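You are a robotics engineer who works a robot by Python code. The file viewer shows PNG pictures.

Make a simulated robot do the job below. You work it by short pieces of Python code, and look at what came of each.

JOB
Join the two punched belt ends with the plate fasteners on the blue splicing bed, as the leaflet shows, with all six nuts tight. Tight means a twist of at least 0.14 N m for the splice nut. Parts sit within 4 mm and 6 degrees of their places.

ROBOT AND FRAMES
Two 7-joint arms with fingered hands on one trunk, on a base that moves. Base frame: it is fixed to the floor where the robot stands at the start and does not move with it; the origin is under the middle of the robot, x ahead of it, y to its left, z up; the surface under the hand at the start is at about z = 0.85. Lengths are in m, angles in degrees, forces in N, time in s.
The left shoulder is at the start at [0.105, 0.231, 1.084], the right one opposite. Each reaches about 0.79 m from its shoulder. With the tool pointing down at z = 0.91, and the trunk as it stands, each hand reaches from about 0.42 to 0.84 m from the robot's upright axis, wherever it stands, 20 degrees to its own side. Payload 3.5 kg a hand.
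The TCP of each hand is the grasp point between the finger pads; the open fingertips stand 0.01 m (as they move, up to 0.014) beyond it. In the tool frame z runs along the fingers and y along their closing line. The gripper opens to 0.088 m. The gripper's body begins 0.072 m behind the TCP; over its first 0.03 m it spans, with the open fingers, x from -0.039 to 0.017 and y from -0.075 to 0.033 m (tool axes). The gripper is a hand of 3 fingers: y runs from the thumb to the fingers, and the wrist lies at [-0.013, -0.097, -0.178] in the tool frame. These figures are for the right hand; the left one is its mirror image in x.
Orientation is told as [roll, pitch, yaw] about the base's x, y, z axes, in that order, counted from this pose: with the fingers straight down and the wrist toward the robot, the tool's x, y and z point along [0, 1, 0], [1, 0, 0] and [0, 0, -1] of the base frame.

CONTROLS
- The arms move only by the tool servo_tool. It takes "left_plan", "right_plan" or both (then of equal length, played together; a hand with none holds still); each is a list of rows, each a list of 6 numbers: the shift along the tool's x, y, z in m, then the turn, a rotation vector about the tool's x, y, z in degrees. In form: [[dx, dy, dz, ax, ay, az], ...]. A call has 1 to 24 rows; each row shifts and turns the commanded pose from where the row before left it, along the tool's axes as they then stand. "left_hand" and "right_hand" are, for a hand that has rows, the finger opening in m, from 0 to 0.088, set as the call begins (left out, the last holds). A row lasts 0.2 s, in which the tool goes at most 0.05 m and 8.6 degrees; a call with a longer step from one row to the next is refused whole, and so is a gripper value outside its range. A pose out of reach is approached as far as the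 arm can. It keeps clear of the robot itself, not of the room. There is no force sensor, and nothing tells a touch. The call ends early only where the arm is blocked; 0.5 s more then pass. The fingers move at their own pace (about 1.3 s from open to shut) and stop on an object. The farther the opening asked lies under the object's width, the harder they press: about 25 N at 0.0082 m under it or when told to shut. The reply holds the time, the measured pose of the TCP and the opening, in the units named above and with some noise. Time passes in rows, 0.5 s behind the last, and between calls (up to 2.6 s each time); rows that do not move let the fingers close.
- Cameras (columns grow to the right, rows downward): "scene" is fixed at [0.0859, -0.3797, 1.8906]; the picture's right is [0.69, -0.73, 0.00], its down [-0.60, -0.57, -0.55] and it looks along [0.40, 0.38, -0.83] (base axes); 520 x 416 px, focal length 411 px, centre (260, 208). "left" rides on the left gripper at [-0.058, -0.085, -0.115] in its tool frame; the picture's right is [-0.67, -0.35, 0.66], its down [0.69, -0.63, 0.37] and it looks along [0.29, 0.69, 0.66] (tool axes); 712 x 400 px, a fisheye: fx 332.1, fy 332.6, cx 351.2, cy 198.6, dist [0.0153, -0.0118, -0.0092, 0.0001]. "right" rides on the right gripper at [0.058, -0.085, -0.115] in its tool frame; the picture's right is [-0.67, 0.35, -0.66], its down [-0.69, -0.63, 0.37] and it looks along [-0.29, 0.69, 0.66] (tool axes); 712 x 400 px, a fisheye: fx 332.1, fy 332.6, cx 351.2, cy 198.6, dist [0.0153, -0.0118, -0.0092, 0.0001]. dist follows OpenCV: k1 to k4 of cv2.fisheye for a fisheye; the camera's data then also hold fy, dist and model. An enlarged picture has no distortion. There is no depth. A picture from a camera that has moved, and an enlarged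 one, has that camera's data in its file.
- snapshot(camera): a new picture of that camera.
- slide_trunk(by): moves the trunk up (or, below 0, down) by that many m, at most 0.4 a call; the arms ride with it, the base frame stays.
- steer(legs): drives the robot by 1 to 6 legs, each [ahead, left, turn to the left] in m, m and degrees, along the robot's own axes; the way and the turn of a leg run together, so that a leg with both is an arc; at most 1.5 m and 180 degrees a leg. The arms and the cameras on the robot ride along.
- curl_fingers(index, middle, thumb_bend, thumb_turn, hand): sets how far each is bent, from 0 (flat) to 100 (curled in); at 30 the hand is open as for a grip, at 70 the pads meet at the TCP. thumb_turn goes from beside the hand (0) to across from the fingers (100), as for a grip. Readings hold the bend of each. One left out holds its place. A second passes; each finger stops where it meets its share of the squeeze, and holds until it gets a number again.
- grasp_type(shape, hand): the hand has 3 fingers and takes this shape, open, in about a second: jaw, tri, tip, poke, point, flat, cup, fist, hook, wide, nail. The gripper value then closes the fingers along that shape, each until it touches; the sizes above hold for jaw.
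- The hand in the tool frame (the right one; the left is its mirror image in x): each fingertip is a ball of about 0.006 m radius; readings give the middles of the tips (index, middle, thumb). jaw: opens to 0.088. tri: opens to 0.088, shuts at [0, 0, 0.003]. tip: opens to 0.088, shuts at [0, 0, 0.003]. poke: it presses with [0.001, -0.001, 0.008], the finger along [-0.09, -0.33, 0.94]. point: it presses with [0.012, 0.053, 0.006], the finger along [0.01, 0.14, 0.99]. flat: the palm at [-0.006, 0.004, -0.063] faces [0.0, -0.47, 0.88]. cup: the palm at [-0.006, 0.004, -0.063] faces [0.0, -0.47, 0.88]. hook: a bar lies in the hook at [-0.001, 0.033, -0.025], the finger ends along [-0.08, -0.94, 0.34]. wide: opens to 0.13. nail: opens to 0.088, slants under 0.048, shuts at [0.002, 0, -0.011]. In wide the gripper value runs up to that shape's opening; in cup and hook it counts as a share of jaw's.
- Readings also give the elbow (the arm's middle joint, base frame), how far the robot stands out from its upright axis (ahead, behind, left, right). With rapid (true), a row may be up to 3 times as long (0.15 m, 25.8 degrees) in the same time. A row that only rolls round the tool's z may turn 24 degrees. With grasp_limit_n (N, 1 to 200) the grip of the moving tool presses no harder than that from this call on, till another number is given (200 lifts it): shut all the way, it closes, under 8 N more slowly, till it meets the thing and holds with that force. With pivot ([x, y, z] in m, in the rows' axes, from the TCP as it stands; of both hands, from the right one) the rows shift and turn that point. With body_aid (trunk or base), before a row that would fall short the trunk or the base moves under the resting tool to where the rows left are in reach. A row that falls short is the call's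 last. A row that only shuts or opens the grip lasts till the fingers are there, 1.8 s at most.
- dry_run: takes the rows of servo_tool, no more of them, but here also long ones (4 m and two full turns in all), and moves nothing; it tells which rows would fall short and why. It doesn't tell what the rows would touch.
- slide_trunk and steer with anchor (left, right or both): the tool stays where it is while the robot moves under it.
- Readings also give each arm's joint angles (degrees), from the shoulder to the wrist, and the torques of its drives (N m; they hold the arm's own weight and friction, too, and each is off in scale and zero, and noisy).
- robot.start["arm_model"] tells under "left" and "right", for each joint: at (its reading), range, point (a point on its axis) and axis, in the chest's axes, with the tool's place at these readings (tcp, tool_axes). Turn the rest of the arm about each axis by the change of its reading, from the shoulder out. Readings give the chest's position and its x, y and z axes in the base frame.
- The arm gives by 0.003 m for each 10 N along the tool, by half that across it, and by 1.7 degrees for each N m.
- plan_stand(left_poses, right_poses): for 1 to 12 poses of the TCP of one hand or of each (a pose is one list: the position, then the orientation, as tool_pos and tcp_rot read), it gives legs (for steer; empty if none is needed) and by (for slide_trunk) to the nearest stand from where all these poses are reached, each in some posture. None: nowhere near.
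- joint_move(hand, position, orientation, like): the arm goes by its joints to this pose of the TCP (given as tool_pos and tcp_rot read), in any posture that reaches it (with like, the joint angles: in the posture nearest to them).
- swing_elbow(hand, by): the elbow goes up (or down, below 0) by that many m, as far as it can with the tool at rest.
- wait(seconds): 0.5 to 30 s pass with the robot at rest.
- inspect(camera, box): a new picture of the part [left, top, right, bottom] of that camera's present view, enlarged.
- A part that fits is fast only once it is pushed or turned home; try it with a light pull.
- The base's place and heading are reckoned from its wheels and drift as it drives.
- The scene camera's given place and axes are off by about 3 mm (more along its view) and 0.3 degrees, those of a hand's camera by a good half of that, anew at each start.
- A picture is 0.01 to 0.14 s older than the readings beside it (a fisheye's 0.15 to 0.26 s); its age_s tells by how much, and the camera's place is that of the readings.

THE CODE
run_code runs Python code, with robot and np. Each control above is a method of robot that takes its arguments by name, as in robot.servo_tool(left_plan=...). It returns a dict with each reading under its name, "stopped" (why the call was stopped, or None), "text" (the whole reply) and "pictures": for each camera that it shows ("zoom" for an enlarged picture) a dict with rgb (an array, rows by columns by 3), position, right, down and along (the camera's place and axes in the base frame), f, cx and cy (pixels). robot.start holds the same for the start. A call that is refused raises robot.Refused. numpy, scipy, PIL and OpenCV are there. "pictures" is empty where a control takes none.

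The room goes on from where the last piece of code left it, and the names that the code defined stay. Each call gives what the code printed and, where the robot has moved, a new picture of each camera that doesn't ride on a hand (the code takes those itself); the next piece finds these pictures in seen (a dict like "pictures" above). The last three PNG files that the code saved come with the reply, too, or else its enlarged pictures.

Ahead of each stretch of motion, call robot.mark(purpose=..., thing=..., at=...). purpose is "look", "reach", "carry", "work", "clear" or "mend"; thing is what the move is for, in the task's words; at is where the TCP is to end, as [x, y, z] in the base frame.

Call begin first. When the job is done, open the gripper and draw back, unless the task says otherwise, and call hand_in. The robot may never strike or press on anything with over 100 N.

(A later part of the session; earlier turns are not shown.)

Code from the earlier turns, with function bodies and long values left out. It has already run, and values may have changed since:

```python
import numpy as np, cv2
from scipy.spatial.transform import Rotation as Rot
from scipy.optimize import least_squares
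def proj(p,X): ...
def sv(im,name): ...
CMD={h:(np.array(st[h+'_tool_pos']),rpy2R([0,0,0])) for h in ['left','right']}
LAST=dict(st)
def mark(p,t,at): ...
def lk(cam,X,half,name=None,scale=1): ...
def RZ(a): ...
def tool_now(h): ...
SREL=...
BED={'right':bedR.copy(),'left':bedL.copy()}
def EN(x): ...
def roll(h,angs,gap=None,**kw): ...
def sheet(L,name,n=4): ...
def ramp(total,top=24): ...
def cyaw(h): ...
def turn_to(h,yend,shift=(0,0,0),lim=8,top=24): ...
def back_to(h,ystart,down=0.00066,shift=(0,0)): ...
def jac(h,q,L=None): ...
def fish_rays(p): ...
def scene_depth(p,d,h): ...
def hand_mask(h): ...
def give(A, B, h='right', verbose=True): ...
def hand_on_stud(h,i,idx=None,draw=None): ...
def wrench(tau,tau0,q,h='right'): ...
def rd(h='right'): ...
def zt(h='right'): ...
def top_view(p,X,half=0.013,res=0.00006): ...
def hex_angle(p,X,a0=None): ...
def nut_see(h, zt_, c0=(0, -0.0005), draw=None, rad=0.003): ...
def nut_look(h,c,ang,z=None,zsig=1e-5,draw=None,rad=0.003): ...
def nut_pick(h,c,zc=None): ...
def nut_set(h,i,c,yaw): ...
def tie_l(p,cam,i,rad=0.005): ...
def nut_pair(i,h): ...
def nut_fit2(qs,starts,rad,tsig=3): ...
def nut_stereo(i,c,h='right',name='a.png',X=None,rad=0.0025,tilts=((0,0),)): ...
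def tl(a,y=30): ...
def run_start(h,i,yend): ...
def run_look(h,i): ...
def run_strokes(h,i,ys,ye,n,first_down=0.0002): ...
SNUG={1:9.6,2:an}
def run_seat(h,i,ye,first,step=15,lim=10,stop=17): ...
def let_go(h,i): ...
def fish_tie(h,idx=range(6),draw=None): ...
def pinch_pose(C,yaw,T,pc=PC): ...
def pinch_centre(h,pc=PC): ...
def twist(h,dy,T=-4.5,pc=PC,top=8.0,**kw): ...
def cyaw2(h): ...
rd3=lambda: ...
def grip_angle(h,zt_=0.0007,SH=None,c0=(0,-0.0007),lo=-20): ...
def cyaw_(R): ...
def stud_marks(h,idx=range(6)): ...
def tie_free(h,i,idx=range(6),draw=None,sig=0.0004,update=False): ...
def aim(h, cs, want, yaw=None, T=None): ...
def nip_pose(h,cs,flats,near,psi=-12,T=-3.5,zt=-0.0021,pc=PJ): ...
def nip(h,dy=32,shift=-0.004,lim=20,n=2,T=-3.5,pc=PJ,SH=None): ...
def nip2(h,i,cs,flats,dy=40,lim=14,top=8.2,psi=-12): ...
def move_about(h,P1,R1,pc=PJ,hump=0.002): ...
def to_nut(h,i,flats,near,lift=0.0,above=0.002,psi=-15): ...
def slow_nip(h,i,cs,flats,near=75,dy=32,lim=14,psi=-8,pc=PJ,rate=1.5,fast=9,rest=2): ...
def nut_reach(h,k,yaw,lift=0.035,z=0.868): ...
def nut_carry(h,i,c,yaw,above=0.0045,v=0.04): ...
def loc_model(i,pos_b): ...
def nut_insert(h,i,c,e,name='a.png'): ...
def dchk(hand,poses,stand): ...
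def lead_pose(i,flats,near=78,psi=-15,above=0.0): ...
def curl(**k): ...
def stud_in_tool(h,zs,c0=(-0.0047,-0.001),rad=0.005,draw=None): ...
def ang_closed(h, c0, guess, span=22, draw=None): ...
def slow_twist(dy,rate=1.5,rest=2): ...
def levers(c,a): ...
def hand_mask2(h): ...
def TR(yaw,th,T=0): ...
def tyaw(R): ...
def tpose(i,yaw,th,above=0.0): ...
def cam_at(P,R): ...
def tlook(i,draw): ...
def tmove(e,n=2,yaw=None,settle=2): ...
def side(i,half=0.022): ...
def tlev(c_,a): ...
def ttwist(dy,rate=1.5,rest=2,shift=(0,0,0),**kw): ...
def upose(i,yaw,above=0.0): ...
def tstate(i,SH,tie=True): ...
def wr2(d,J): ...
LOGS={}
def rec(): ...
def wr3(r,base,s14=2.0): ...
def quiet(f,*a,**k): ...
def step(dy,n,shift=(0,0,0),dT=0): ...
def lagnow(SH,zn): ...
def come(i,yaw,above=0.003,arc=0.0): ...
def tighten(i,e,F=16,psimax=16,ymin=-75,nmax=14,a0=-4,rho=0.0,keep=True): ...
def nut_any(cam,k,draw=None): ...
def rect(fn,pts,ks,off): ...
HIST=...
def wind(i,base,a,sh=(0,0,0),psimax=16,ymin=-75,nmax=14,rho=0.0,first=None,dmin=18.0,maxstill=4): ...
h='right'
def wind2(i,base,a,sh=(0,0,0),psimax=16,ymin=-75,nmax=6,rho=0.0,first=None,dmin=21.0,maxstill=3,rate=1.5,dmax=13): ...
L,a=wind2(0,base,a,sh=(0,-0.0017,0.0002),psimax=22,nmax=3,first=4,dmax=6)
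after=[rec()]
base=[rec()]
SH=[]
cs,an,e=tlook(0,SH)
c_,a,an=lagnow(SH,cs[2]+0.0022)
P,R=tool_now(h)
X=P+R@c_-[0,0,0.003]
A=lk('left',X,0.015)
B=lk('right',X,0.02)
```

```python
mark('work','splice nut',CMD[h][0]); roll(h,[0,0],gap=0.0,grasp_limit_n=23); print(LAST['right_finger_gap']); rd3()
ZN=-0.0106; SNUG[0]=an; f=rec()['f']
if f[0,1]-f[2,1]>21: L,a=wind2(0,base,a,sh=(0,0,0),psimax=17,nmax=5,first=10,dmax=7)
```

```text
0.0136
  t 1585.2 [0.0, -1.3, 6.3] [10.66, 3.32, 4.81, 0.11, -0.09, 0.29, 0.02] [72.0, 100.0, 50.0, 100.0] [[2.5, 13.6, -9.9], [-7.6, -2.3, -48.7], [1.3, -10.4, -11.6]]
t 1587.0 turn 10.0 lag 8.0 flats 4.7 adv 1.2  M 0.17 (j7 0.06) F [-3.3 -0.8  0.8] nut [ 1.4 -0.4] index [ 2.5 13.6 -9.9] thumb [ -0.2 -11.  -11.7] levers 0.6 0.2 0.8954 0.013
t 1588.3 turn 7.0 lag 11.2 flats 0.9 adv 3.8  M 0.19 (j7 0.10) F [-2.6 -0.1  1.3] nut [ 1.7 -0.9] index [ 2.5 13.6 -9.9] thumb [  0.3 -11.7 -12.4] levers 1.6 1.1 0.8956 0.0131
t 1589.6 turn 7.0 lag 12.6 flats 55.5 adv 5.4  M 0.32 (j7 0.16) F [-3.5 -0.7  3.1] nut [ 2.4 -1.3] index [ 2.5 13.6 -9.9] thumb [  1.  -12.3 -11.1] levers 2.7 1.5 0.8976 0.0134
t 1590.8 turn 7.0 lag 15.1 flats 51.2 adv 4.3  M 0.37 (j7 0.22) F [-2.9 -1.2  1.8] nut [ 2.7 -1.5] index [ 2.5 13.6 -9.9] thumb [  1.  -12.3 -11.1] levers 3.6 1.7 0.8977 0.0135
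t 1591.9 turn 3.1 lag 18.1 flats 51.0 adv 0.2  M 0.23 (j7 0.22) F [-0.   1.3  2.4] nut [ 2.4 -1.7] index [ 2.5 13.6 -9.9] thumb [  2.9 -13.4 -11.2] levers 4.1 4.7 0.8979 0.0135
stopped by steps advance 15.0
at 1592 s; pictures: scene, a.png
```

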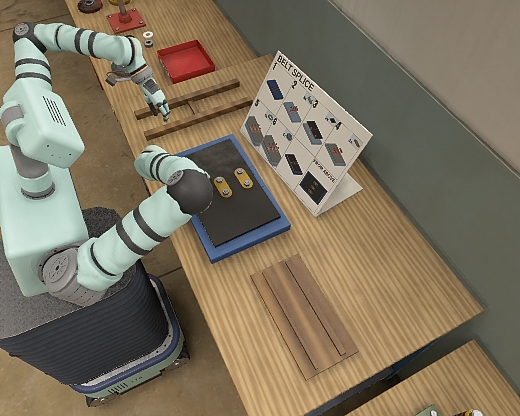

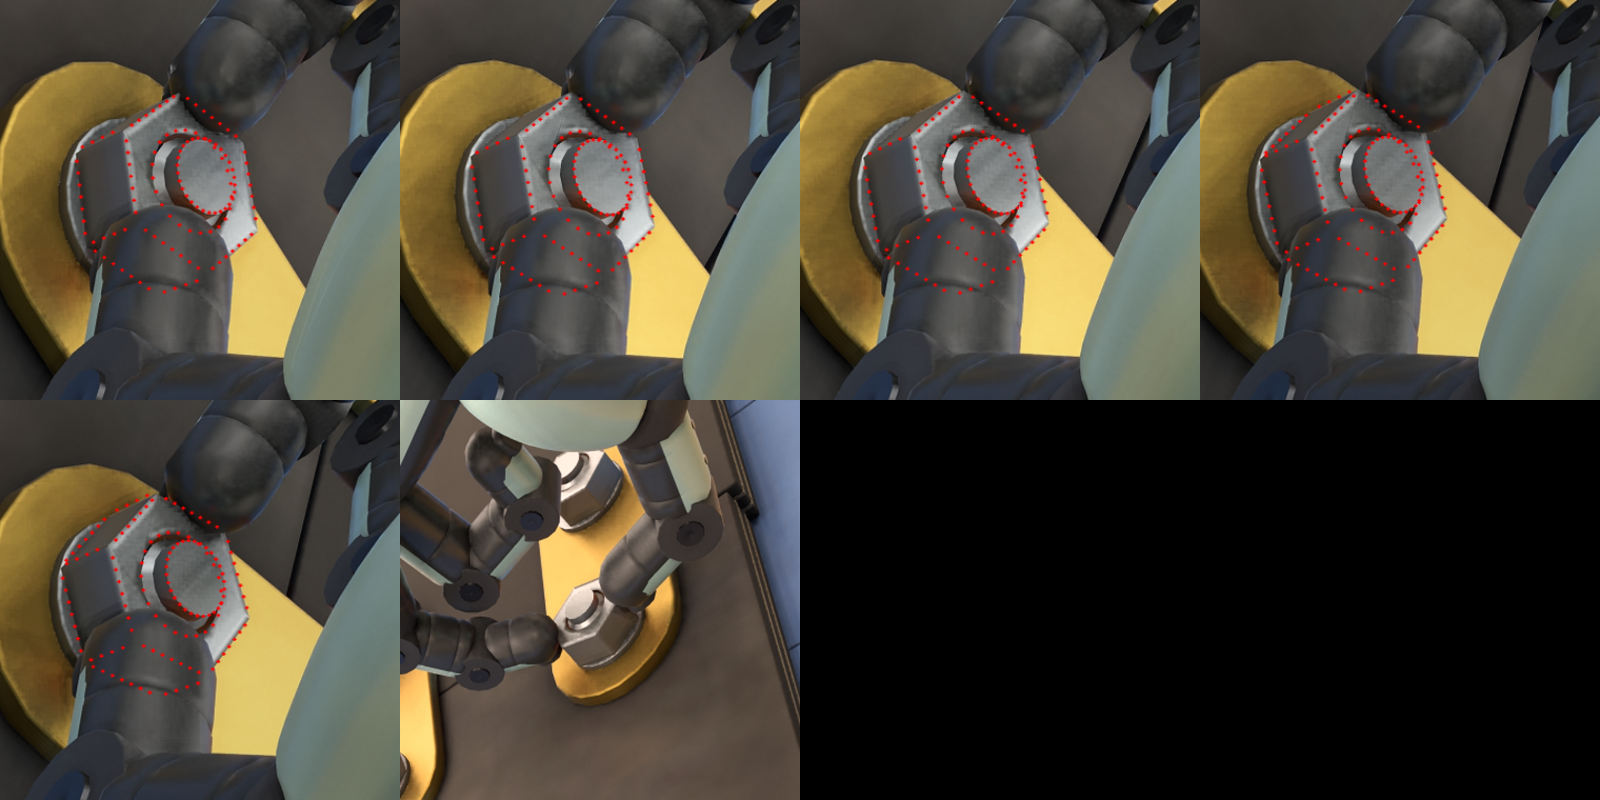

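```python
mark('clear','splice nut',CMD[h][0]+[0,0,0.002]); roll(h,[0,0],gap=0.026); rd3(); after=[rec()]
print([round(float(wr3(r,after,1.0)[5]),2) for r in L])
SH=[]; cs,an,e=tlook(0,SH); SNUG[0]=an; HIST[0].append((LAST['clock'],an)); LOGS[0].append((L,base,after))
for k in range(1,6): nut_any('left',k,SH)
sheet(SH,'a.png',3)
```

```text
t 1593.4 [-0.2, -1.1, -27.6] [11.26, 4.95, 4.18, -1.47, -0.28, -0.27, 0.04] [68.0, 93.0, 50.0, 100.0] [[1.4, 19.1, -9.8], [-7.5, -3.0, -40.1], [0.5, -20.0, -11.3]]
[0.17, 0.19, 0.33, 0.37, 0.24]
studs [(0, 23, 15), (2, 17, 25)] res 0.2 plates [[0.1, -0.4, -0.1], [0.0, -0.0, -0.0], [-0.0, 0.4, 0.1]] sd z 0.6 -> stud top in tool [  0.8   0.4 -11. ] bed z 0.8787
t 1593.4 yaw -27.7 nut in tool [ 0.6  0.6 -8.8] flats at 51.7 (rel 19.4, q 8.7) stud over nut 1.8 (14) (28, 103, 0.52)
   to go: along y 0.4, along x -1.0, up -1.3
left 1 fit 54.8 (43, 103, 0.28) hex 54.0 (7.7) noted 52.6
left 2 fit 54.2 (40, 103, 0.41) hex 52.9 (7.7) noted 51.8
left 3 fit 59.8 (22, 92, 0.27) hex 59.2 (7.7) noted 50.1
left 4 fit 0.9 (12, 92, 0.21) hex 57.1 (7.5) noted 56.0
left 5 fit 56.0 (37, 103, 0.32) hex 55.4 (7.4) noted 54.0
at 1593 s; pictures: scene, a.png
```

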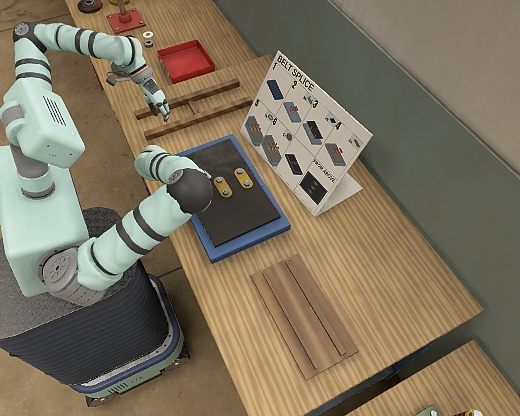

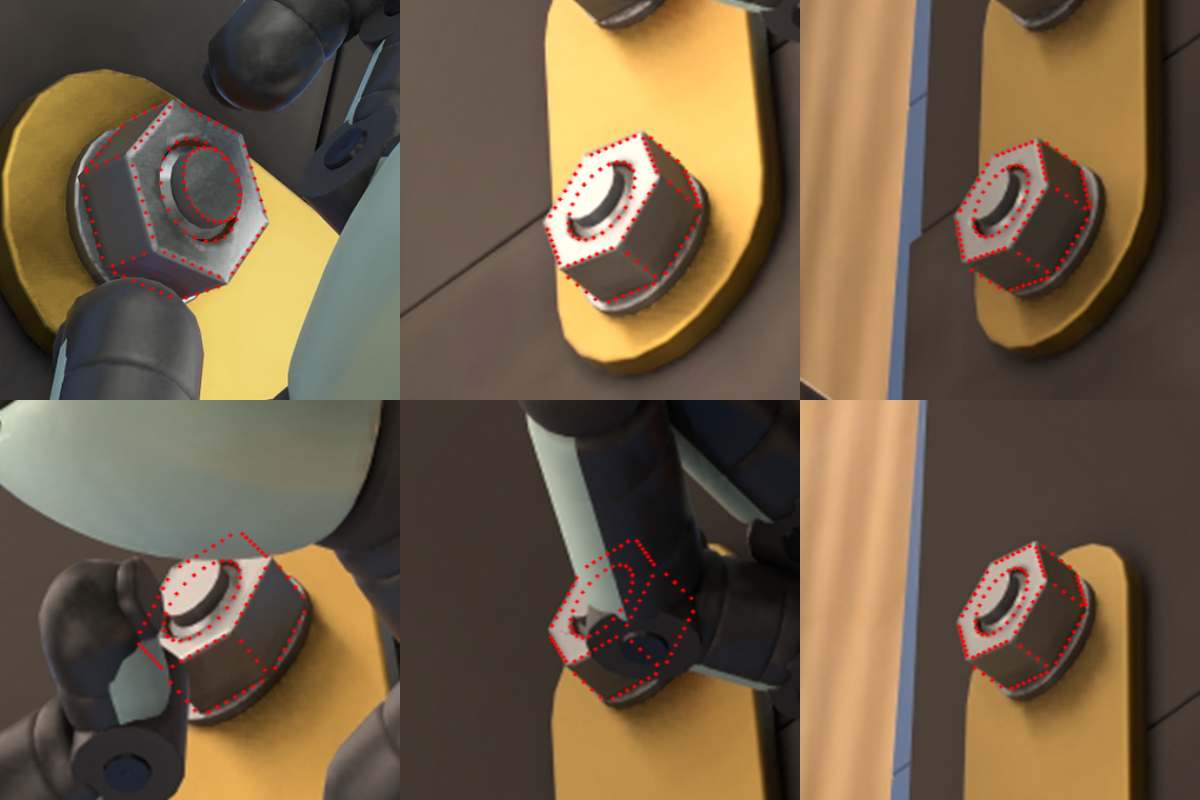

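```python
PCT=np.array([0.0018,0.0,-0.0104]); DEEP=0.0020; ZN=-0.0102
NOW={1:54.0,2:52.9,3:59.2,4:57.1,5:55.4}
for k_,v_ in NOW.items(): SNUG[k_]=v_
def wind3(i,base,a,psimax=15,ymin=-84,nmax=7,first=20,Mstop=0.22):
    L=[]; SH=[]; why='steps'; an0=SNUG[i]; tot=0; sh=(0,0,0); rho=0; still=0; j0=0.035
    for k in range(nmax):
        dy=first if k==0 else float(np.clip((psimax-a)/(1-0.62*rho),3,20)); dy=min(dy,tyaw(CMD[h][1])-ymin)
        step(dy,max(3,int(np.ceil(dy/(3.0 if dy>12 else 1.8)))),sh)
        r=rec(); r['z']=LAST[h+'_tool_pos'][2]; w=wr3(r,base,1.0); c_,a,an=lagnow(SH,ZN); r.update(w=w,a=a,an=an,c=c_*1000); L.append(r); f=r['f']; c=r['c']
        adv=(an0-an+15)%60-15; an0=an; tot+=adv; rho=float(np.clip(adv/dy,0,1))
        s,co=np.sin(np.radians(a)),np.cos(np.radians(a)); Rb=(f[0,1]-f[2,1])/2; si=-(f[0,0]-c[0])*co+Rb*s; st_=(f[2,0]-c[0])*co+Rb*s
        print('t %.1f turn %.1f lag %.1f flats %.1f adv %.1f  M %.2f (j7 %.2f) F'%(r['t'],dy,a,an,adv,w[5],r['tau'][6]),w[:3].round(1),'nut',c[:2].round(1),'index',f[0].round(1),'thumb',f[2].round(1),'levers %.1f %.1f'%(si,st_),r['z'],LAST[h+'_finger_gap'])
        sh=[-0.00015*np.clip(w[1],-3,3),np.clip(0.2*(si-st_)*0.001,-0.0005,0.0005),0]
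        if 2*Rb<21: why='tips closing in'; break
        if w[5]>=Mstop and r['tau'][6]-j0>=0.15 and a>11: why='tight'; break
        if max(si,st_)>=4.8 or a>psimax+1: why='corner near'; break
        if tyaw(CMD[h][1])<ymin+2: why='range'; break
    SNUG[i]=an; print('stopped by',why,'advance %.1f'%tot); SH.append(side(i,0.03)); return L,SH,why
def nip(i,e,F=23,**kw):
    base=[rec()]; mark('work','splice nut',CMD[h][0]+e); tmove(e,2,settle=1); SH0=[]; cs,an,e=tlook(i,SH0); base.append(rec()); print('z',LAST[h+'_tool_pos'][2])
    eh=RZ(-tyaw(CMD[h][1]))@e
    if abs(eh[1])>0.0011 or abs(eh[0])>0.002 or abs(eh[2])>0.0011: tmove(e*0.8,1,settle=1); cs,an,e=tlook(i,SH0); base.append(rec()); print('z',LAST[h+'_tool_pos'][2])
    SNUG[i]=an; a=(an-tyaw(CMD[h][1])+30)%60-30
    roll(h,[0,0],gap=0.0,grasp_limit_n=F); f=rec()['f']; print('shut',f[[0,2]].round(1).tolist(),LAST[h+'_finger_gap'])
    if f[0,1]-f[2,1]<21: L=[]; SH=[side(i,0.03),zt()]; why='tips closing in'
    else: L,SH,why=wind3(i,base,a,**kw)
    mark('clear','splice nut',CMD[h][0]); roll(h,[0,0],gap=0.026); after=[rec()]
    print('against the free hand:',[round(float(wr3(r,after,1.0)[5]),2) for r in L],'j7 free',after[0]['tau'][6])
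    cs,an,e=tlook(i,SH); SNUG[i]=an; HIST[i].append((LAST['clock'],an)); LOGS.setdefault(i,[]).append((L,base,after)); sheet((SH0[-1:]+SH)[-8:],'a.png'); return cs,an,e,why
cs,an,e=come(3,1,above=0.003,arc=0.013); print(LAST['right_tool_pos']); sheet([side(3,0.03),zt()],'a.png')
```

```text
right t 1595.1 [0.4683, 0.2031, 0.8988] [0.1, -1.5, 0.8] gap 0.0258 err [-1.2  0.5  1. ] [ 0.13  0.01 -0.31]
studs [(0, 21, 30), (1, 21, 29), (2, 20, 21), (3, 23, 5)] res 0.2 plates [[0.1, -0.2, -0.1], [-0.0, -0.3, 0.1], [-0.0, 0.6, 0.0]] sd z 0.6 -> stud top in tool [-1.   2.9 -7.6] bed z 0.8793
t 1595.1 yaw 0.7 nut in tool [-0.3  0.4 -5.4] flats at 59.4 (rel -1.3, q 8.6) stud over nut 2.1 (40) (21, 92, 0.2)
   to go: along y 3.0, along x -2.8, up -4.8
[0.4683, 0.2031, 0.8988]
at 1595 s; pictures: scene, a.png
```

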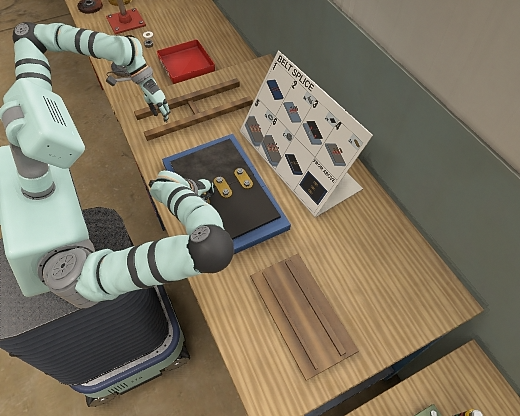

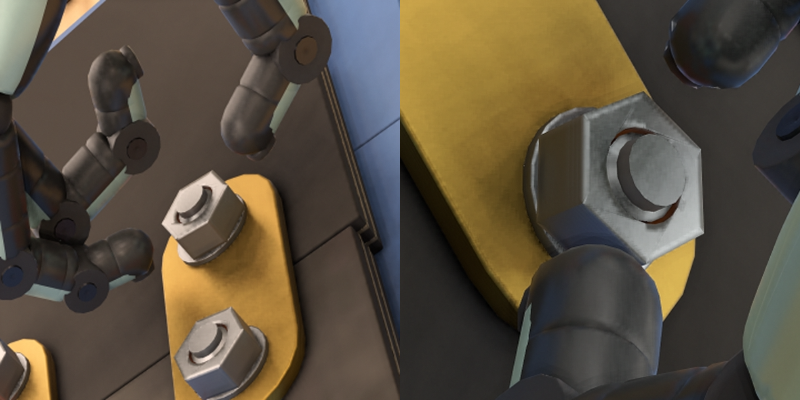

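```python
SREL0=SREL.copy()
for j,(dx,dy_,dt) in enumerate([(-0.1,-0.4,-2.4),(0.3,-0.2,-0.4),(-0.2,0.7,0.3)]):
    c0=0.5*(SREL0[j]+SREL0[j+3])
    for k in (j,j+3): SREL[k]=c0+RZ(dt)@(SREL0[k]-c0)+np.array([dx,dy_,0])*0.001
def tie3(M,P,R,i,sig=0.0004):
    good=[o for o in M if o['q'][0]>=10 and o['s']>5]
    def pos(y,k):
        j=k%3; c=0.5*(SREL[j]+SREL[j+3]); return c+RZ(y[6+3*j+2])@(SREL[k]-c)+np.r_[y[6+3*j:6+3*j+2],0]
    def world(y,k): return BED[h][:3]+y[:3]+Rot.from_euler('xyz',y[3:6]+[0,0,-20.2],degrees=True).as_matrix()@pos(y,k)
    sg=np.r_[[.004,.004,.001,0.12,0.12,0.3],[sig,sig,np.degrees(sig/0.03)]*3]; y0=np.r_[0,0,-0.0004,np.zeros(12)]
    def res(z): y=y0+z*sg; return np.concatenate([(proj(o['p'],world(y,o['k']))-o['uv'])/o['p']['f']*np.linalg.norm(o['X']-o['p']['position'])/0.00008 for o in good]+[z])
    s=least_squares(res,np.zeros(15),loss='soft_l1',f_scale=2); y=y0+s.x*sg; cov=np.linalg.inv(s.jac.T@s.jac)
    return R.T@(world(y,i)-P),'studs %s res %.1f plates %s sd z %.1f bed z %.4f'%([o['k'] for o in good],abs(s.fun[:-15]).max(),(y[6:].reshape(3,3)*[1000,1000,1]).round(1).tolist(),np.sqrt(cov[2,2]),BED[h][2]+y[2])
def tlook(i,draw):
    M,P,R=stud_marks(h,range(6)); cs,_=tie3(M,P,R,i); up=R.T@[0,0,0.0022]; cn=cs-up
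    c_,a,dz,an=nut_see(h,cn[2],c0=cn[:2],draw=draw); X=P+R@(c_+up); o=[o for o in M if o['k']==i]; p=o[0]['p'] if o else lk(h,X,0.02)
    M=[o for o in M if o['k']!=i]+[dict(k=i,p=p,X=X,uv=proj(p,X),q=(30,),s=30)]; cs,txt=tie3(M,P,R,i)
    e=R@(cs-PCT)-[0,0,DEEP]; eh=RZ(-tyaw(R))@e; print('  ',txt,'stud top in tool',(cs*1000).round(1),'\n   to go: along y %.1f, along x %.1f, up %.1f'%(eh[0]*1000,eh[1]*1000,eh[2]*1000)); return cs,an,e
SH=[]; cs,an,e=tlook(3,SH); cs,an,e=tlook(3,SH); sheet(SH,'a.png')
```

```text
t 1595.1 yaw 0.7 nut in tool [ 0.  -0.1 -6.1] flats at 59.5 (rel -1.2, q 8.4) stud over nut 2.0 (37) (26, 92, 0.48)
   studs [0, 1, 2, 3] res 0.2 plates [[-0.0, -0.2, -0.2], [-0.1, -0.1, 0.1], [0.1, 0.4, -0.1]] sd z 0.2 bed z 0.8799 stud top in tool [-0.   0.  -8.2] 
   to go: along y 0.1, along x -1.8, up -4.2
t 1595.1 yaw 0.7 nut in tool [ 0.  -0.1 -6.1] flats at 59.5 (rel -1.2, q 8.4) stud over nut 2.0 (40) (23, 92, 0.45)
   studs [0, 1, 2, 3] res 0.2 plates [[-0.0, -0.2, -0.2], [-0.1, -0.1, 0.1], [0.1, 0.4, -0.1]] sd z 0.2 bed z 0.8799 stud top in tool [-0.   0.  -8.2] 
   to go: along y 0.1, along x -1.8, up -4.2
at 1595 s; pictures: a.png
```

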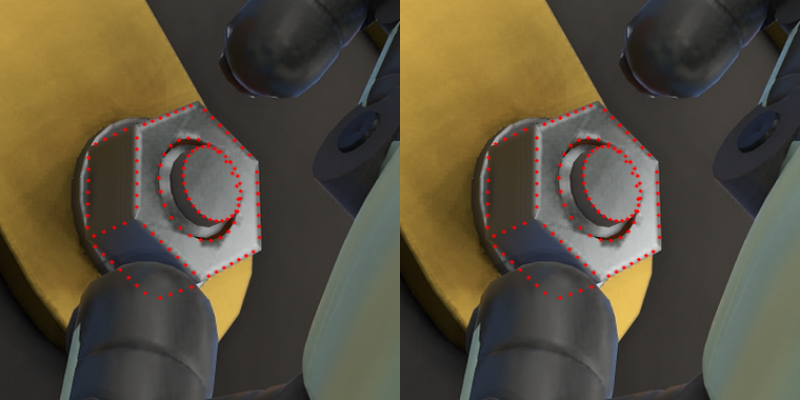

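```python
cs,an,e,why=nip(3,e,first=20)
```

```text
t 1596.0 yaw 0.7 nut in tool [  1.9   0.5 -10.1] flats at 59.6 (rel -1.1, q 9.0) stud over nut 2.1 (21) (30, 92, 0.25)
   studs [0, 1, 2, 3] res 0.3 plates [[-0.1, -0.3, -0.2], [-0.0, -0.1, 0.1], [0.2, 0.4, -0.2]] sd z 0.2 bed z 0.8797 stud top in tool [  1.9   0.5 -12.3] 
   to go: along y 0.5, along x 0.1, up -0.1
z 0.8946
shut [[2.7, 13.2, -10.9], [3.1, -12.1, -11.9]] 0.0152
t 1599.3 turn 20.0 lag 16.3 flats 57.9 adv 1.6  M 0.24 (j7 0.05) F [-6.5 -1.7 -0.1] nut [ 0.  -0.7] index [  1.8  13.2 -10.2] thumb [ -2.5 -12.1 -11.8] levers 1.8 1.1 0.8953 0.0132
stopped by corner near advance 1.6
against the free hand: [0.3] j7 free 0.02
t 1600.7 yaw -18.9 nut in tool [  1.9   0.2 -10.1] flats at 58.7 (rel 17.6, q 9.0) stud over nut 1.9 (18) (33, 103, 0.5)
   studs [0, 1, 2, 3] res 0.2 plates [[-0.0, -0.2, -0.2], [-0.1, -0.2, 0.1], [0.1, 0.4, -0.2]] sd z 0.2 bed z 0.8804 stud top in tool [  2.    0.2 -12.4] 
   to go: along y 0.1, along x 0.2, up 0.0
at 1601 s; pictures: scene, a.png
```

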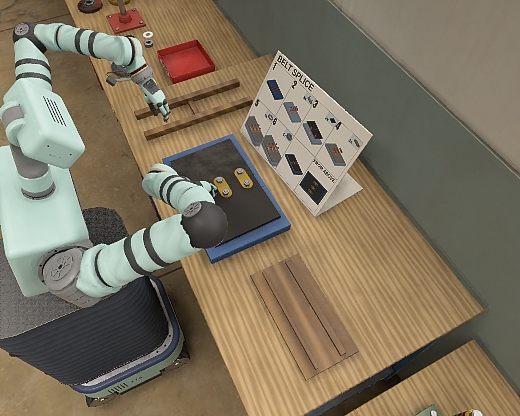

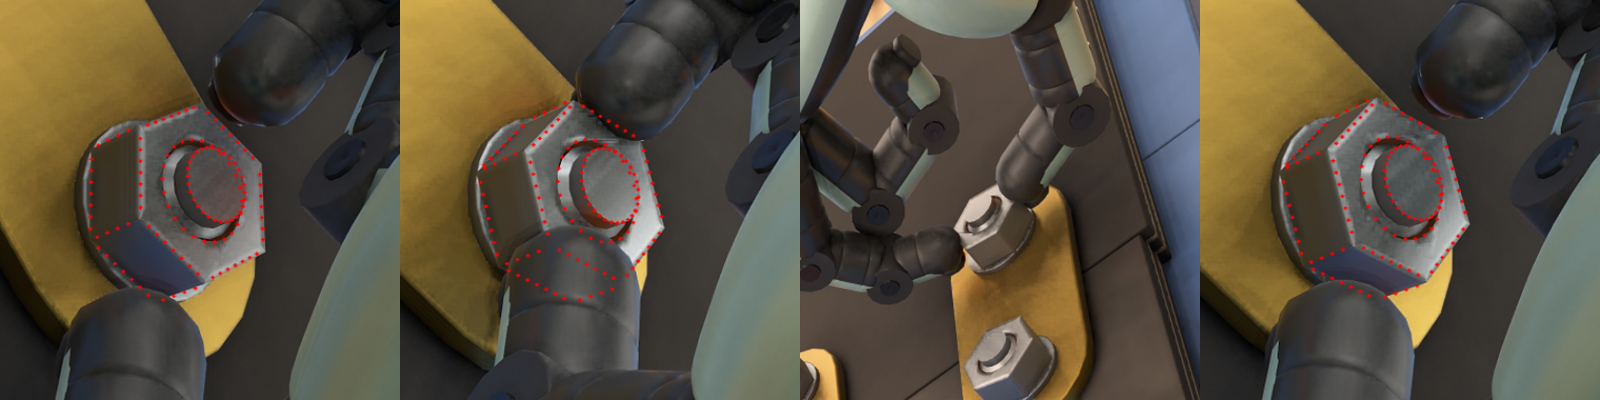

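```python
def wind3(i,base,a,psimax=29,ymin=-84,nmax=8,first=20,lmax=4.2,goal=14):
    L=[]; SH=[]; why='steps'; an0=SNUG[i]; tot=0; sh=(0,0,0); rho=0; hard=0
    for k in range(nmax):
        dy=first if k==0 else (20 if a<6 else 13 if a<10 and rho>0.6 else 7 if max(si,st_)<3.2 else 4); dy=min(dy,tyaw(CMD[h][1])-ymin)
        step(dy,max(3,int(np.ceil(dy/(3.0 if dy>12 else 1.8)))),sh)
        r=rec(); r['z']=LAST[h+'_tool_pos'][2]; w=wr3(r,base,1.0); c_,a,an=lagnow(SH,ZN); a=a+60 if a<-20 else a; r.update(w=w,a=a,an=an,c=c_*1000); L.append(r); f=r['f']; c=r['c']
        adv=(an0-an+15)%60-15; an0=an; tot+=adv; rho=float(np.clip(adv/dy,0,1))
        s,co=np.sin(np.radians(a)),np.cos(np.radians(a)); Rb=(f[0,1]-f[2,1])/2; si=-(f[0,0]-c[0])*co+Rb*s; st_=(f[2,0]-c[0])*co+Rb*s
        print('t %.1f turn %.1f lag %.1f flats %.1f adv %.1f  M %.2f (j7 %.2f) F'%(r['t'],dy,a,an,adv,w[5],r['tau'][6]),w[:3].round(1),'nut',c[:2].round(1),'index',f[0].round(1),'thumb',f[2].round(1),'levers %.1f %.1f'%(si,st_),r['z'],LAST[h+'_finger_gap'])
        sh=[-0.00015*np.clip(w[1],-3,3),np.clip(0.2*(si-st_)*0.001,-0.0005,0.0005)-0.0001*np.clip(w[0]+3,-5,0),0]
        if 2*Rb<21: why='tips closing in'; break
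        if w[5]>=0.28 and r['tau'][6]>=0.2 and a>11: why='tight'; break
        if max(si,st_)>=lmax or a>psimax-3: why='corner near'; break
        if tyaw(CMD[h][1])<ymin+2: why='range'; break
    SNUG[i]=an; print('stopped by',why,'advance %.1f'%tot); SH.append(side(i,0.03)); return L,SH,why
def nip(i,e,F=23,yaw=None,**kw):
    base=[]; mark('work','splice nut',CMD[h][0]+e); n=2 if yaw is None else max(2,int(np.ceil(abs(yaw-tyaw(CMD[h][1]))/8)))
    tmove(e,n,yaw=yaw,settle=1); SH0=[]; cs,an,e=tlook(i,SH0); base.append(rec()); print('z',LAST[h+'_tool_pos'][2])
    eh=RZ(-tyaw(CMD[h][1]))@e
    if abs(eh[1])>0.0011 or abs(eh[0])>0.002 or abs(eh[2])>0.0011: tmove(e*0.8,1,settle=1); cs,an,e=tlook(i,SH0); base.append(rec()); print('z',LAST[h+'_tool_pos'][2])
    SNUG[i]=an; a=(an-tyaw(CMD[h][1])+30)%60-30
    roll(h,[0,0],gap=0.0,grasp_limit_n=F); f=rec()['f']; print('shut',f[[0,2]].round(1).tolist(),LAST[h+'_finger_gap'])
    if f[0,1]-f[2,1]<21: L=[]; SH=[side(i,0.03),zt()]; why='tips closing in'
    else: L,SH,why=wind3(i,base,a,**kw)
    mark('clear','splice nut',CMD[h][0]); roll(h,[0,0],gap=0.026); after=[rec()]
    print('against the free hand:',[round(float(wr3(r,after,1.0)[5]),2) for r in L],'j7 free',after[0]['tau'][6])
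    cs,an,e=tlook(i,SH); SNUG[i]=an; HIST[i].append((LAST['clock'],an)); LOGS.setdefault(i,[]).append((L,base,after)); sheet((SH0[-1:]+SH)[-8:],'a.png'); return cs,an,e,why
cs,an,e,why=nip(3,e+[0,0,0.0005],yaw=0,first=15)
```

```text
t 1601.7 yaw -0.2 nut in tool [ 1.7 -1.  -9. ] flats at 0.7 (rel 0.9, q 8.8) stud over nut 2.0 (32) (28, 92, 0.21)
   studs [0, 1, 2, 3] res 0.5 plates [[-0.2, -0.5, -0.3], [-0.0, -0.1, 0.1], [0.2, 0.7, -0.3]] sd z 0.2 bed z 0.8796 stud top in tool [  1.7  -0.9 -11.2] 
   to go: along y -0.9, along x -0.1, up -1.3
z 0.8961
t 1602.1 yaw -0.2 nut in tool [ 1.5 -0.4 -9.6] flats at 58.9 (rel -0.9, q 9.4) stud over nut 2.0 (23) (25, 92, 0.21)
   studs [0, 1, 2, 3] res 0.3 plates [[-0.0, -0.3, -0.3], [-0.1, -0.1, 0.1], [0.1, 0.4, -0.2]] sd z 0.2 bed z 0.8789 stud top in tool [  1.4  -0.3 -11.8] 
   to go: along y -0.3, along x -0.4, up -0.6
z 0.8954
shut [[3.2, 12.8, -10.4], [2.0, -12.4, -12.2]] 0.0142
t 1605.3 turn 15.0 lag 12.8 flats 58.1 adv 0.8  M 0.30 (j7 0.06) F [-6.7 -1.7  0.9] nut [ 0.5 -0.9] index [  1.2  12.1 -10.5] thumb [ -0.9 -11.6 -10.9] levers 2.0 1.2 0.8949 0.0127
t 1606.5 turn 7.0 lag 19.5 flats 57.4 adv 0.8  M 0.23 (j7 0.23) F [ 0.9 -1.3  1.2] nut [ 2.4 -0.4] index [  1.2  12.1 -10.5] thumb [ -1.7 -11.8 -12.1] levers 5.1 0.1 0.8955 0.0128
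stopped by corner near advance 1.5
against the free hand: [0.3, 0.23] j7 free 0.04
t 1607.8 yaw -22.0 nut in tool [  1.5   0.2 -10.6] flats at 58.7 (rel 20.8, q 8.9) stud over nut 2.0 (12) (33, 103, 0.32)
   studs [0, 1, 2, 5, 3] res 0.3 plates [[0.1, -0.3, -0.2], [-0.1, -0.1, 0.1], [-0.0, 0.5, -0.3]] sd z 0.2 bed z 0.8802 stud top in tool [  1.5   0.1 -12.9] 
   to go: along y 0.1, along x -0.3, up 0.5
at 1608 s; pictures: scene, a.png
```

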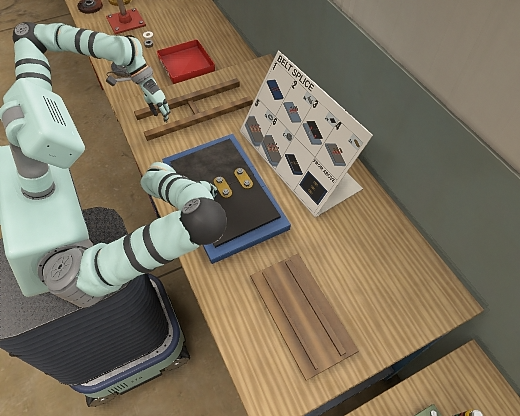

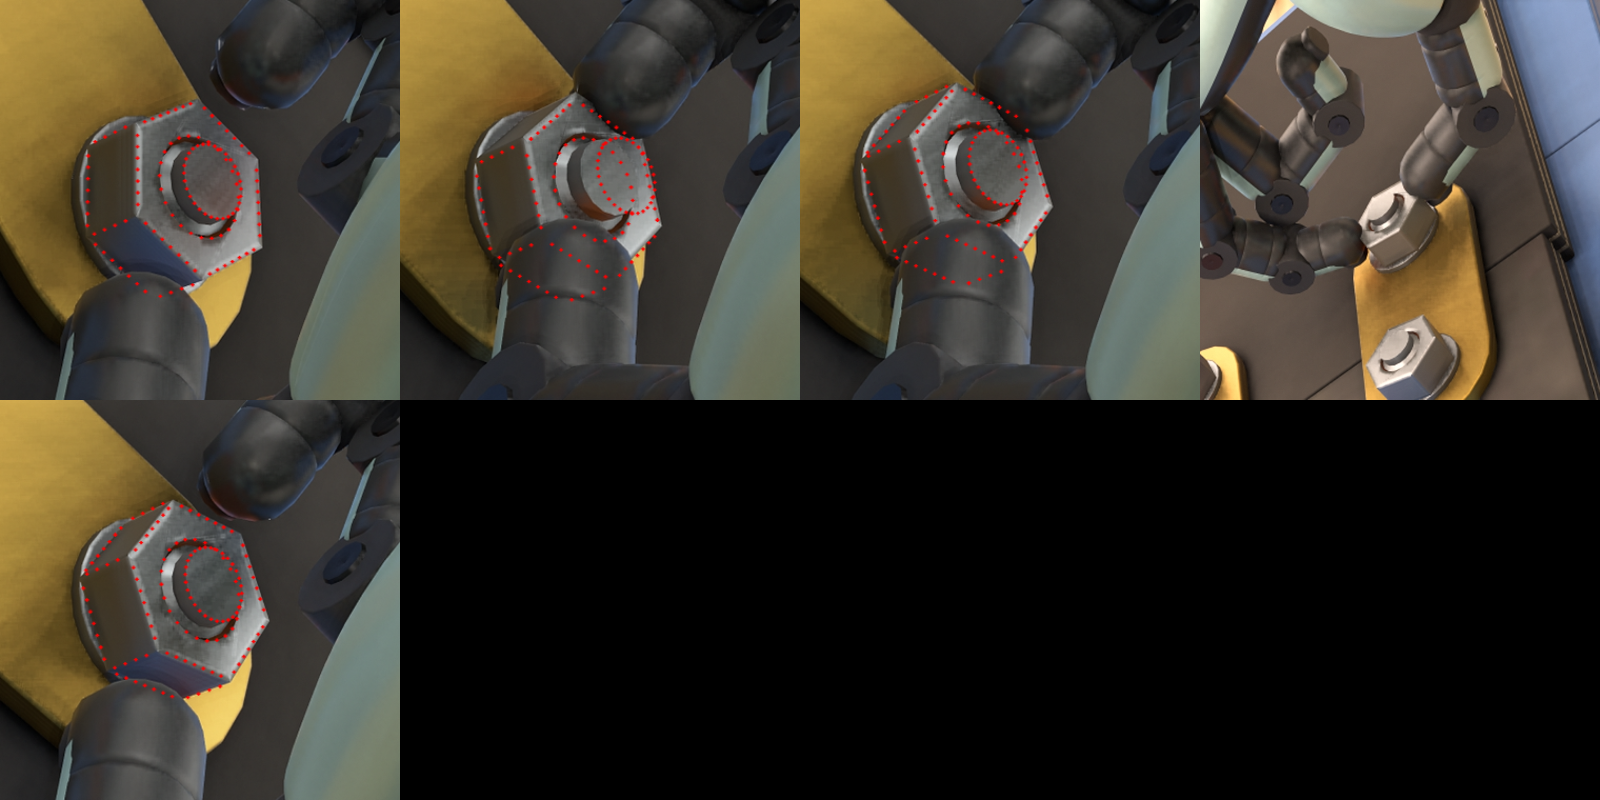

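```python
def wind3(i,base,a,psimax=29,ymin=-84,nmax=9,first=20,lmax=4.2):
    L=[]; SH=[]; why='steps'; an0=SNUG[i]; tot=0; sh=(0,0,0); rho=0
    for k in range(nmax):
        dy=first if k==0 else (20 if a<6 else 13 if a<10 and rho>0.6 else 7 if max(si,st_)<3.2 else 4); dy=min(dy,tyaw(CMD[h][1])-ymin)
        step(dy,max(3,int(np.ceil(dy/(3.0 if dy>12 else 1.8)))),sh)
        r=rec(); r['z']=LAST[h+'_tool_pos'][2]; w=wr3(r,base,1.0); c_,a,an=lagnow(SH,ZN); a=a+60 if a<-20 else a; r.update(w=w,a=a,an=an,c=c_*1000); L.append(r); f=r['f']; c=r['c']
        adv=(an0-an+15)%60-15; an0=an; tot+=adv; rho=float(np.clip(adv/dy,0,1))
        s,co=np.sin(np.radians(a)),np.cos(np.radians(a)); Rb=(f[0,1]-f[2,1])/2; si=-(f[0,0]-c[0])*co+Rb*s; st_=(f[2,0]-c[0])*co+Rb*s
        print('t %.1f turn %.1f lag %.1f flats %.1f adv %.1f  M %.2f (j7 %.2f) F'%(r['t'],dy,a,an,adv,w[5],r['tau'][6]),w[:3].round(1),'nut',c[:2].round(1),'index',f[0].round(1),'thumb',f[2].round(1),'levers %.1f %.1f'%(si,st_),r['z'],LAST[h+'_finger_gap'])
        sh=[-0.00015*np.clip(w[1],-3,3),np.clip(0.15*(si-st_)*0.001,-0.0004,0.0004),0]
        if 2*Rb<21: why='tips closing in'; break
        if w[5]>=0.26 and r['tau'][6]>=0.19 and a>11: why='tight'; break
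        if max(si,st_)>=lmax or a>psimax-3: why='corner near'; break
        if tyaw(CMD[h][1])<ymin+2: why='range'; break
    SNUG[i]=an; print('stopped by',why,'advance %.1f'%tot); SH.append(side(i,0.03)); return L,SH,why
cs,an,e=come(4,-1,above=0.002,arc=0.013)
if np.linalg.norm(e[:2])<0.005 and -0.006<e[2]<0.001: cs,an,e,why=nip(4,e,first=16)
```

```text
right t 1609.7 [0.5339, 0.1783, 0.8978] [-0.1, -1.3, -1.2] gap 0.025 err [-1.3  0.1 -0.1] [-0.06  0.18 -0.14]
t 1609.7 yaw -1.1 nut in tool [ 1.6  2.6 -7.2] flats at 57.4 (rel -1.4, q 8.8) stud over nut 2.0 (16) (23, 92, 0.38)
   studs [0, 1, 2, 3, 4] res 0.3 plates [[-0.0, -0.2, -0.4], [0.0, -0.2, 0.3], [0.0, 0.5, -0.1]] sd z 0.2 bed z 0.8790 stud top in tool [ 1.7  2.5 -9.4] 
   to go: along y 2.6, along x -0.1, up -2.9
t 1610.4 yaw -1.1 nut in tool [ 0.5 -0.2 -9.6] flats at 57.4 (rel -1.5, q 8.7) stud over nut 1.6 (26) (28, 92, 0.25)
   studs [0, 1, 2, 3, 4] res 0.4 plates [[-0.1, -0.2, -0.4], [0.1, -0.2, 0.5], [0.1, 0.5, -0.1]] sd z 0.1 bed z 0.8796 stud top in tool [  0.6  -0.3 -11.9] 
   to go: along y -0.3, along x -1.2, up -0.5
z 0.8945
t 1610.9 yaw -1.1 nut in tool [  0.8  -0.2 -10.6] flats at 57.5 (rel -1.4, q 8.9) stud over nut 1.6 (27) (29, 92, 0.21)
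   studs [0, 1, 2, 3, 4] res 0.4 plates [[-0.1, -0.2, -0.4], [0.1, -0.1, 0.6], [0.0, 0.4, -0.1]] sd z 0.1 bed z 0.8800 stud top in tool [  0.9  -0.2 -12.8] 
   to go: along y -0.2, along x -0.9, up 0.4
z 0.8941
shut [[2.2, 10.4, -10.0], [2.0, -12.9, -12.0]] 0.0115
t 1613.8 turn 16.0 lag 1.5 flats 44.8 adv 12.7  M 0.03 (j7 -0.01) F [-1.9 -3.4  0.9] nut [ 0.3 -0.7] index [  2.2  10.4 -10. ] thumb [  0.4 -13.8 -12.9] levers -1.6 0.4 0.8928 0.0113
t 1615.5 turn 20.0 lag 6.0 flats 29.1 adv 15.7  M 0.15 (j7 -0.01) F [-4.8 -3.4  1.3] nut [-0.2 -0.9] index [  2.2  10.4 -10. ] thumb [ -0.2 -14.2 -11.7] levers -1.1 1.3 0.8927 0.0112
t 1617.1 turn 20.0 lag 7.0 flats 10.4 adv 18.7  M 0.20 (j7 0.11) F [-2.8 -1.6  1.2] nut [-0. -1.] index [  2.2  10.4 -10. ] thumb [ -0.2 -14.2 -11.7] levers -0.7 1.3 0.8948 0.0108
t 1618.3 turn 13.0 lag 10.1 flats 0.6 adv 9.7  M 0.30 (j7 0.17) F [-3.4 -1.1  1.4] nut [-0.1 -1.3] index [  2.2  10.4 -10. ] thumb [ -0.2 -14.2 -11.7] levers -0.1 2.1 0.8949 0.0108
t 1619.5 turn 7.0 lag 13.3 flats 56.6 adv 4.0  M 0.18 (j7 0.20) F [0.4 0.3 1.4] nut [ 1.6 -1.8] index [  2.2  10.4 -10. ] thumb [  1.7 -15.  -11. ] levers 2.4 3.0 0.8943 0.0109
t 1620.5 turn 7.0 lag 19.4 flats 55.8 adv 0.8  M 0.24 (j7 0.28) F [ 3.  -2.7  2.9] nut [ 2.1 -1.4] index [ 2.3 11.3 -9. ] thumb [  2.  -14.9 -11.2] levers 4.2 4.2 0.8948 0.011
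stopped by corner near advance 61.7
against the free hand: [0.03, 0.14, 0.2, 0.29, 0.17, 0.24] j7 free 0.06
t 1621.9 yaw -83.9 nut in tool [  0.8  -0.9 -12.1] flats at 57.3 (rel 21.3, q 9.6) stud over nut 1.7 (19) (40, 103, 0.43)
   studs [2, 5, 4] res 0.3 plates [[0.0, -0.0, -0.0], [0.0, -0.6, 0.1], [-0.0, 0.6, -0.2]] sd z 0.3 bed z 0.8795 stud top in tool [  0.8  -0.9 -14.3] 
   to go: along y -1.0, along x -1.0, up 1.9
at 1622 s; pictures: scene, a.png
```

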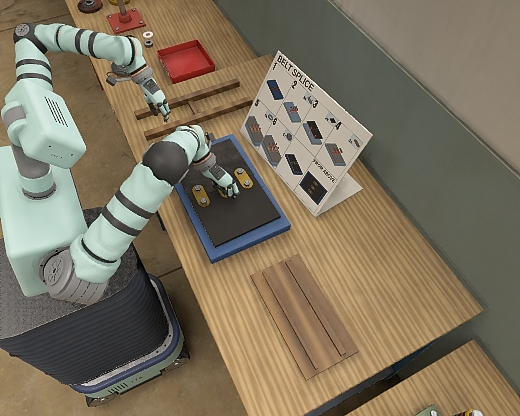

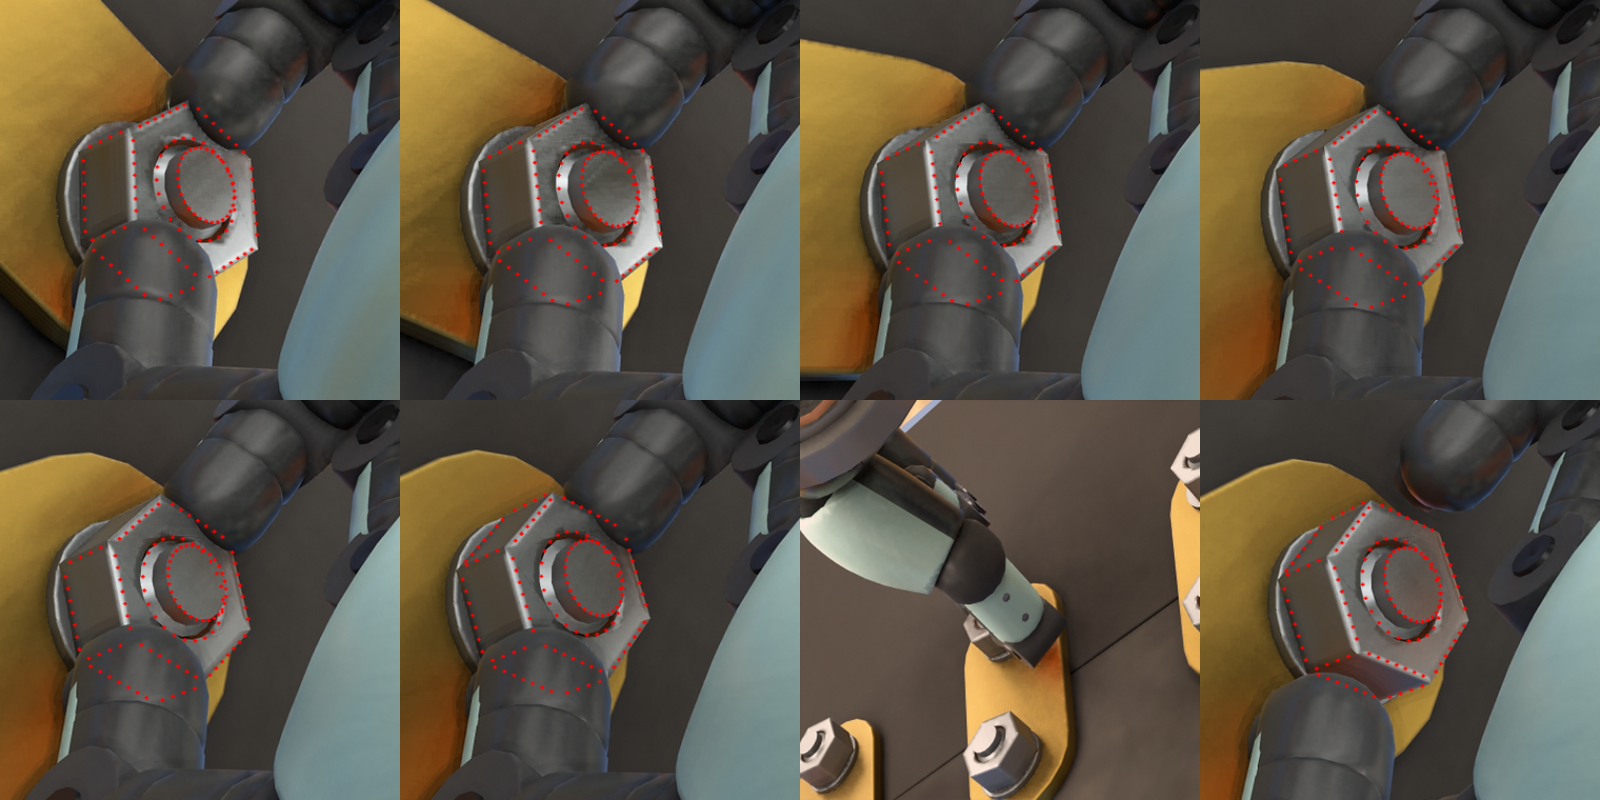

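```python
def wind3(i,base,a,psimax=29,ymin=-84,nmax=9,first=20,lmax=4.2):
    L=[]; SH=[]; why='steps'; an0=SNUG[i]; tot=0; sh=(0,0,0); rho=0
    for k in range(nmax):
        dy=first if k==0 else (36 if k==1 and a<4.5 and rho>0.7 else 20 if a<6 else 13 if a<10 and rho>0.6 else 7 if max(si,st_)<3.2 else 4); dy=min(dy,tyaw(CMD[h][1])-ymin)
        step(dy,max(3,int(np.ceil(dy/(4.0 if dy>25 else 3.0 if dy>12 else 1.8)))),sh)
        r=rec(); r['z']=LAST[h+'_tool_pos'][2]; w=wr3(r,base,1.0); c_,a,an=lagnow(SH,ZN); a=a+60 if a<-20 else a; r.update(w=w,a=a,an=an,c=c_*1000); L.append(r); f=r['f']; c=r['c']
        adv=(an0-an+15)%60-15; an0=an; tot+=adv; rho=float(np.clip(adv/dy,0,1))
        s,co=np.sin(np.radians(a)),np.cos(np.radians(a)); Rb=(f[0,1]-f[2,1])/2; si=-(f[0,0]-c[0])*co+Rb*s; st_=(f[2,0]-c[0])*co+Rb*s
        print('t %.1f turn %.1f lag %.1f flats %.1f adv %.1f  M %.2f (j7 %.2f) F'%(r['t'],dy,a,an,adv,w[5],r['tau'][6]),w[:3].round(1),'nut',c[:2].round(1),'index',f[0].round(1),'thumb',f[2].round(1),'levers %.1f %.1f'%(si,st_),r['z'],LAST[h+'_finger_gap'])
        sh=[-0.00015*np.clip(w[1],-3,3),np.clip(0.15*(si-st_)*0.001,-0.0004,0.0004),0]
        if 2*Rb<21: why='tips closing in'; break
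        if w[5]>=0.26 and r['tau'][6]>=0.19 and a>11: why='tight'; break
        if max(si,st_)>=lmax or a>psimax-3: why='corner near'; break
        if tyaw(CMD[h][1])<ymin+2: why='range'; break
    SNUG[i]=an; print('stopped by',why,'advance %.1f'%tot); SH.append(side(i,0.03)); return L,SH,why
DEEP=0.0016; ZN=-0.0100
cs,an,e=come(5,-3,above=0.002,arc=0.014)
if np.linalg.norm(e[:2])<0.005 and -0.006<e[2]<0.001: cs,an,e,why=nip(5,e,first=16,ymin=-88)
D=[]
for k in range(6): nut_any('left',k,D)
sheet(D,'b.png',3)
```

```text
right t 1625.0 [0.6, 0.1551, 0.8991] [0.0, -1.5, -3.5] gap 0.0269 err [-0.6  0.3  1.1] [ 0.01 -0.26 -0.35]
t 1625.0 yaw -3.4 nut in tool [ 2.   1.7 -7. ] flats at 55.7 (rel -1.0, q 9.0) stud over nut 2.0 (13) (29, 92, 0.32)
   studs [1, 2, 4, 5] res 0.6 plates [[-0.0, -0.0, 0.0], [-0.0, -0.4, 0.1], [0.0, 0.4, 0.1]] sd z 0.2 bed z 0.8803 stud top in tool [ 2.1  1.8 -9.2] 
   to go: along y 1.8, along x 0.3, up -2.7
t 1625.7 yaw -3.4 nut in tool [ 0.7 -1.1 -8.7] flats at 55.9 (rel -0.7, q 9.2) stud over nut 1.6 (19) (24, 92, 0.22)
   studs [1, 2, 4, 5] res 0.4 plates [[-0.0, 0.0, -0.0], [-0.1, -0.4, 0.0], [0.1, 0.4, 0.2]] sd z 0.2 bed z 0.8778 stud top in tool [  0.8  -1.2 -11.1] 
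   to go: along y -1.2, along x -1.0, up -1.0
z 0.8944
shut [[2.3, 10.4, -11.2], [2.0, -14.2, -12.0]] 0.0123
t 1628.7 turn 16.0 lag 3.6 flats 44.6 adv 11.2  M 0.03 (j7 -0.11) F [-4.9 -4.7  0.5] nut [ 1.  -1.8] index [  2.3  10.4 -11.2] thumb [  1.  -14.1 -11.9] levers -0.5 0.7 0.8963 0.0121
t 1630.9 turn 36.0 lag 9.6 flats 14.6 adv 30.0  M 0.20 (j7 0.13) F [-2.6  0.1  1.7] nut [ 0.7 -2. ] index [  2.7  11.8 -10.5] thumb [  0.2 -14.  -11.9] levers 0.2 1.6 0.8964 0.0116
t 1632.2 turn 13.0 lag 11.3 flats 3.5 adv 11.0  M 0.28 (j7 0.15) F [-3.4 -2.9  0.1] nut [ 0.6 -2.3] index [ 2.1 12.3 -9.7] thumb [  0.2 -14.  -11.9] levers 1.2 2.1 0.8963 0.0116
t 1633.2 turn 7.0 lag 11.9 flats 57.0 adv 6.5  M 0.30 (j7 0.24) F [-1.  -1.2  1.3] nut [ 1.3 -2.7] index [ 2.1 12.3 -9.7] thumb [ -0.6 -14.  -10.8] levers 2.0 0.8 0.8963 0.0117
stopped by tight advance 58.8
against the free hand: [0.04, 0.21, 0.29, 0.31] j7 free 0.04
t 1634.6 yaw -75.3 nut in tool [ 1.6 -1.3 -9.6] flats at 58.8 (rel 14.1, q 9.2) stud over nut 2.0 (26) (36, 103, 0.14)
   studs [2, 5] res 0.0 plates [[-0.0, 0.0, 0.0], [-0.0, -0.0, -0.0], [0.0, 0.0, -0.1]] sd z 0.3 bed z 0.8797 stud top in tool [  1.7  -1.5 -12. ] 
   to go: along y -1.5, along x -0.1, up -0.1
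left 0 fit 53.0 (28, 92, 0.31) hex 52.3 (7.4) noted 51.7
left 1 fit 55.4 (40, 103, 0.3) hex 53.8 (7.3) noted 54.0
left 2 fit 53.3 (40, 103, 0.15) hex 52.9 (6.1) noted 52.9
left 3 fit 1.2 (24, 92, 0.27) hex 58.8 (8.3) noted 58.7
left 4 fit 59.4 (28, 92, 0.22) hex 57.5 (8.1) noted 57.3
left 5 fit 14.3 (16, 92, 0.15) hex 14.5 (8.3) noted 58.8
at 1635 s; pictures: scene, a.png, b.png
```

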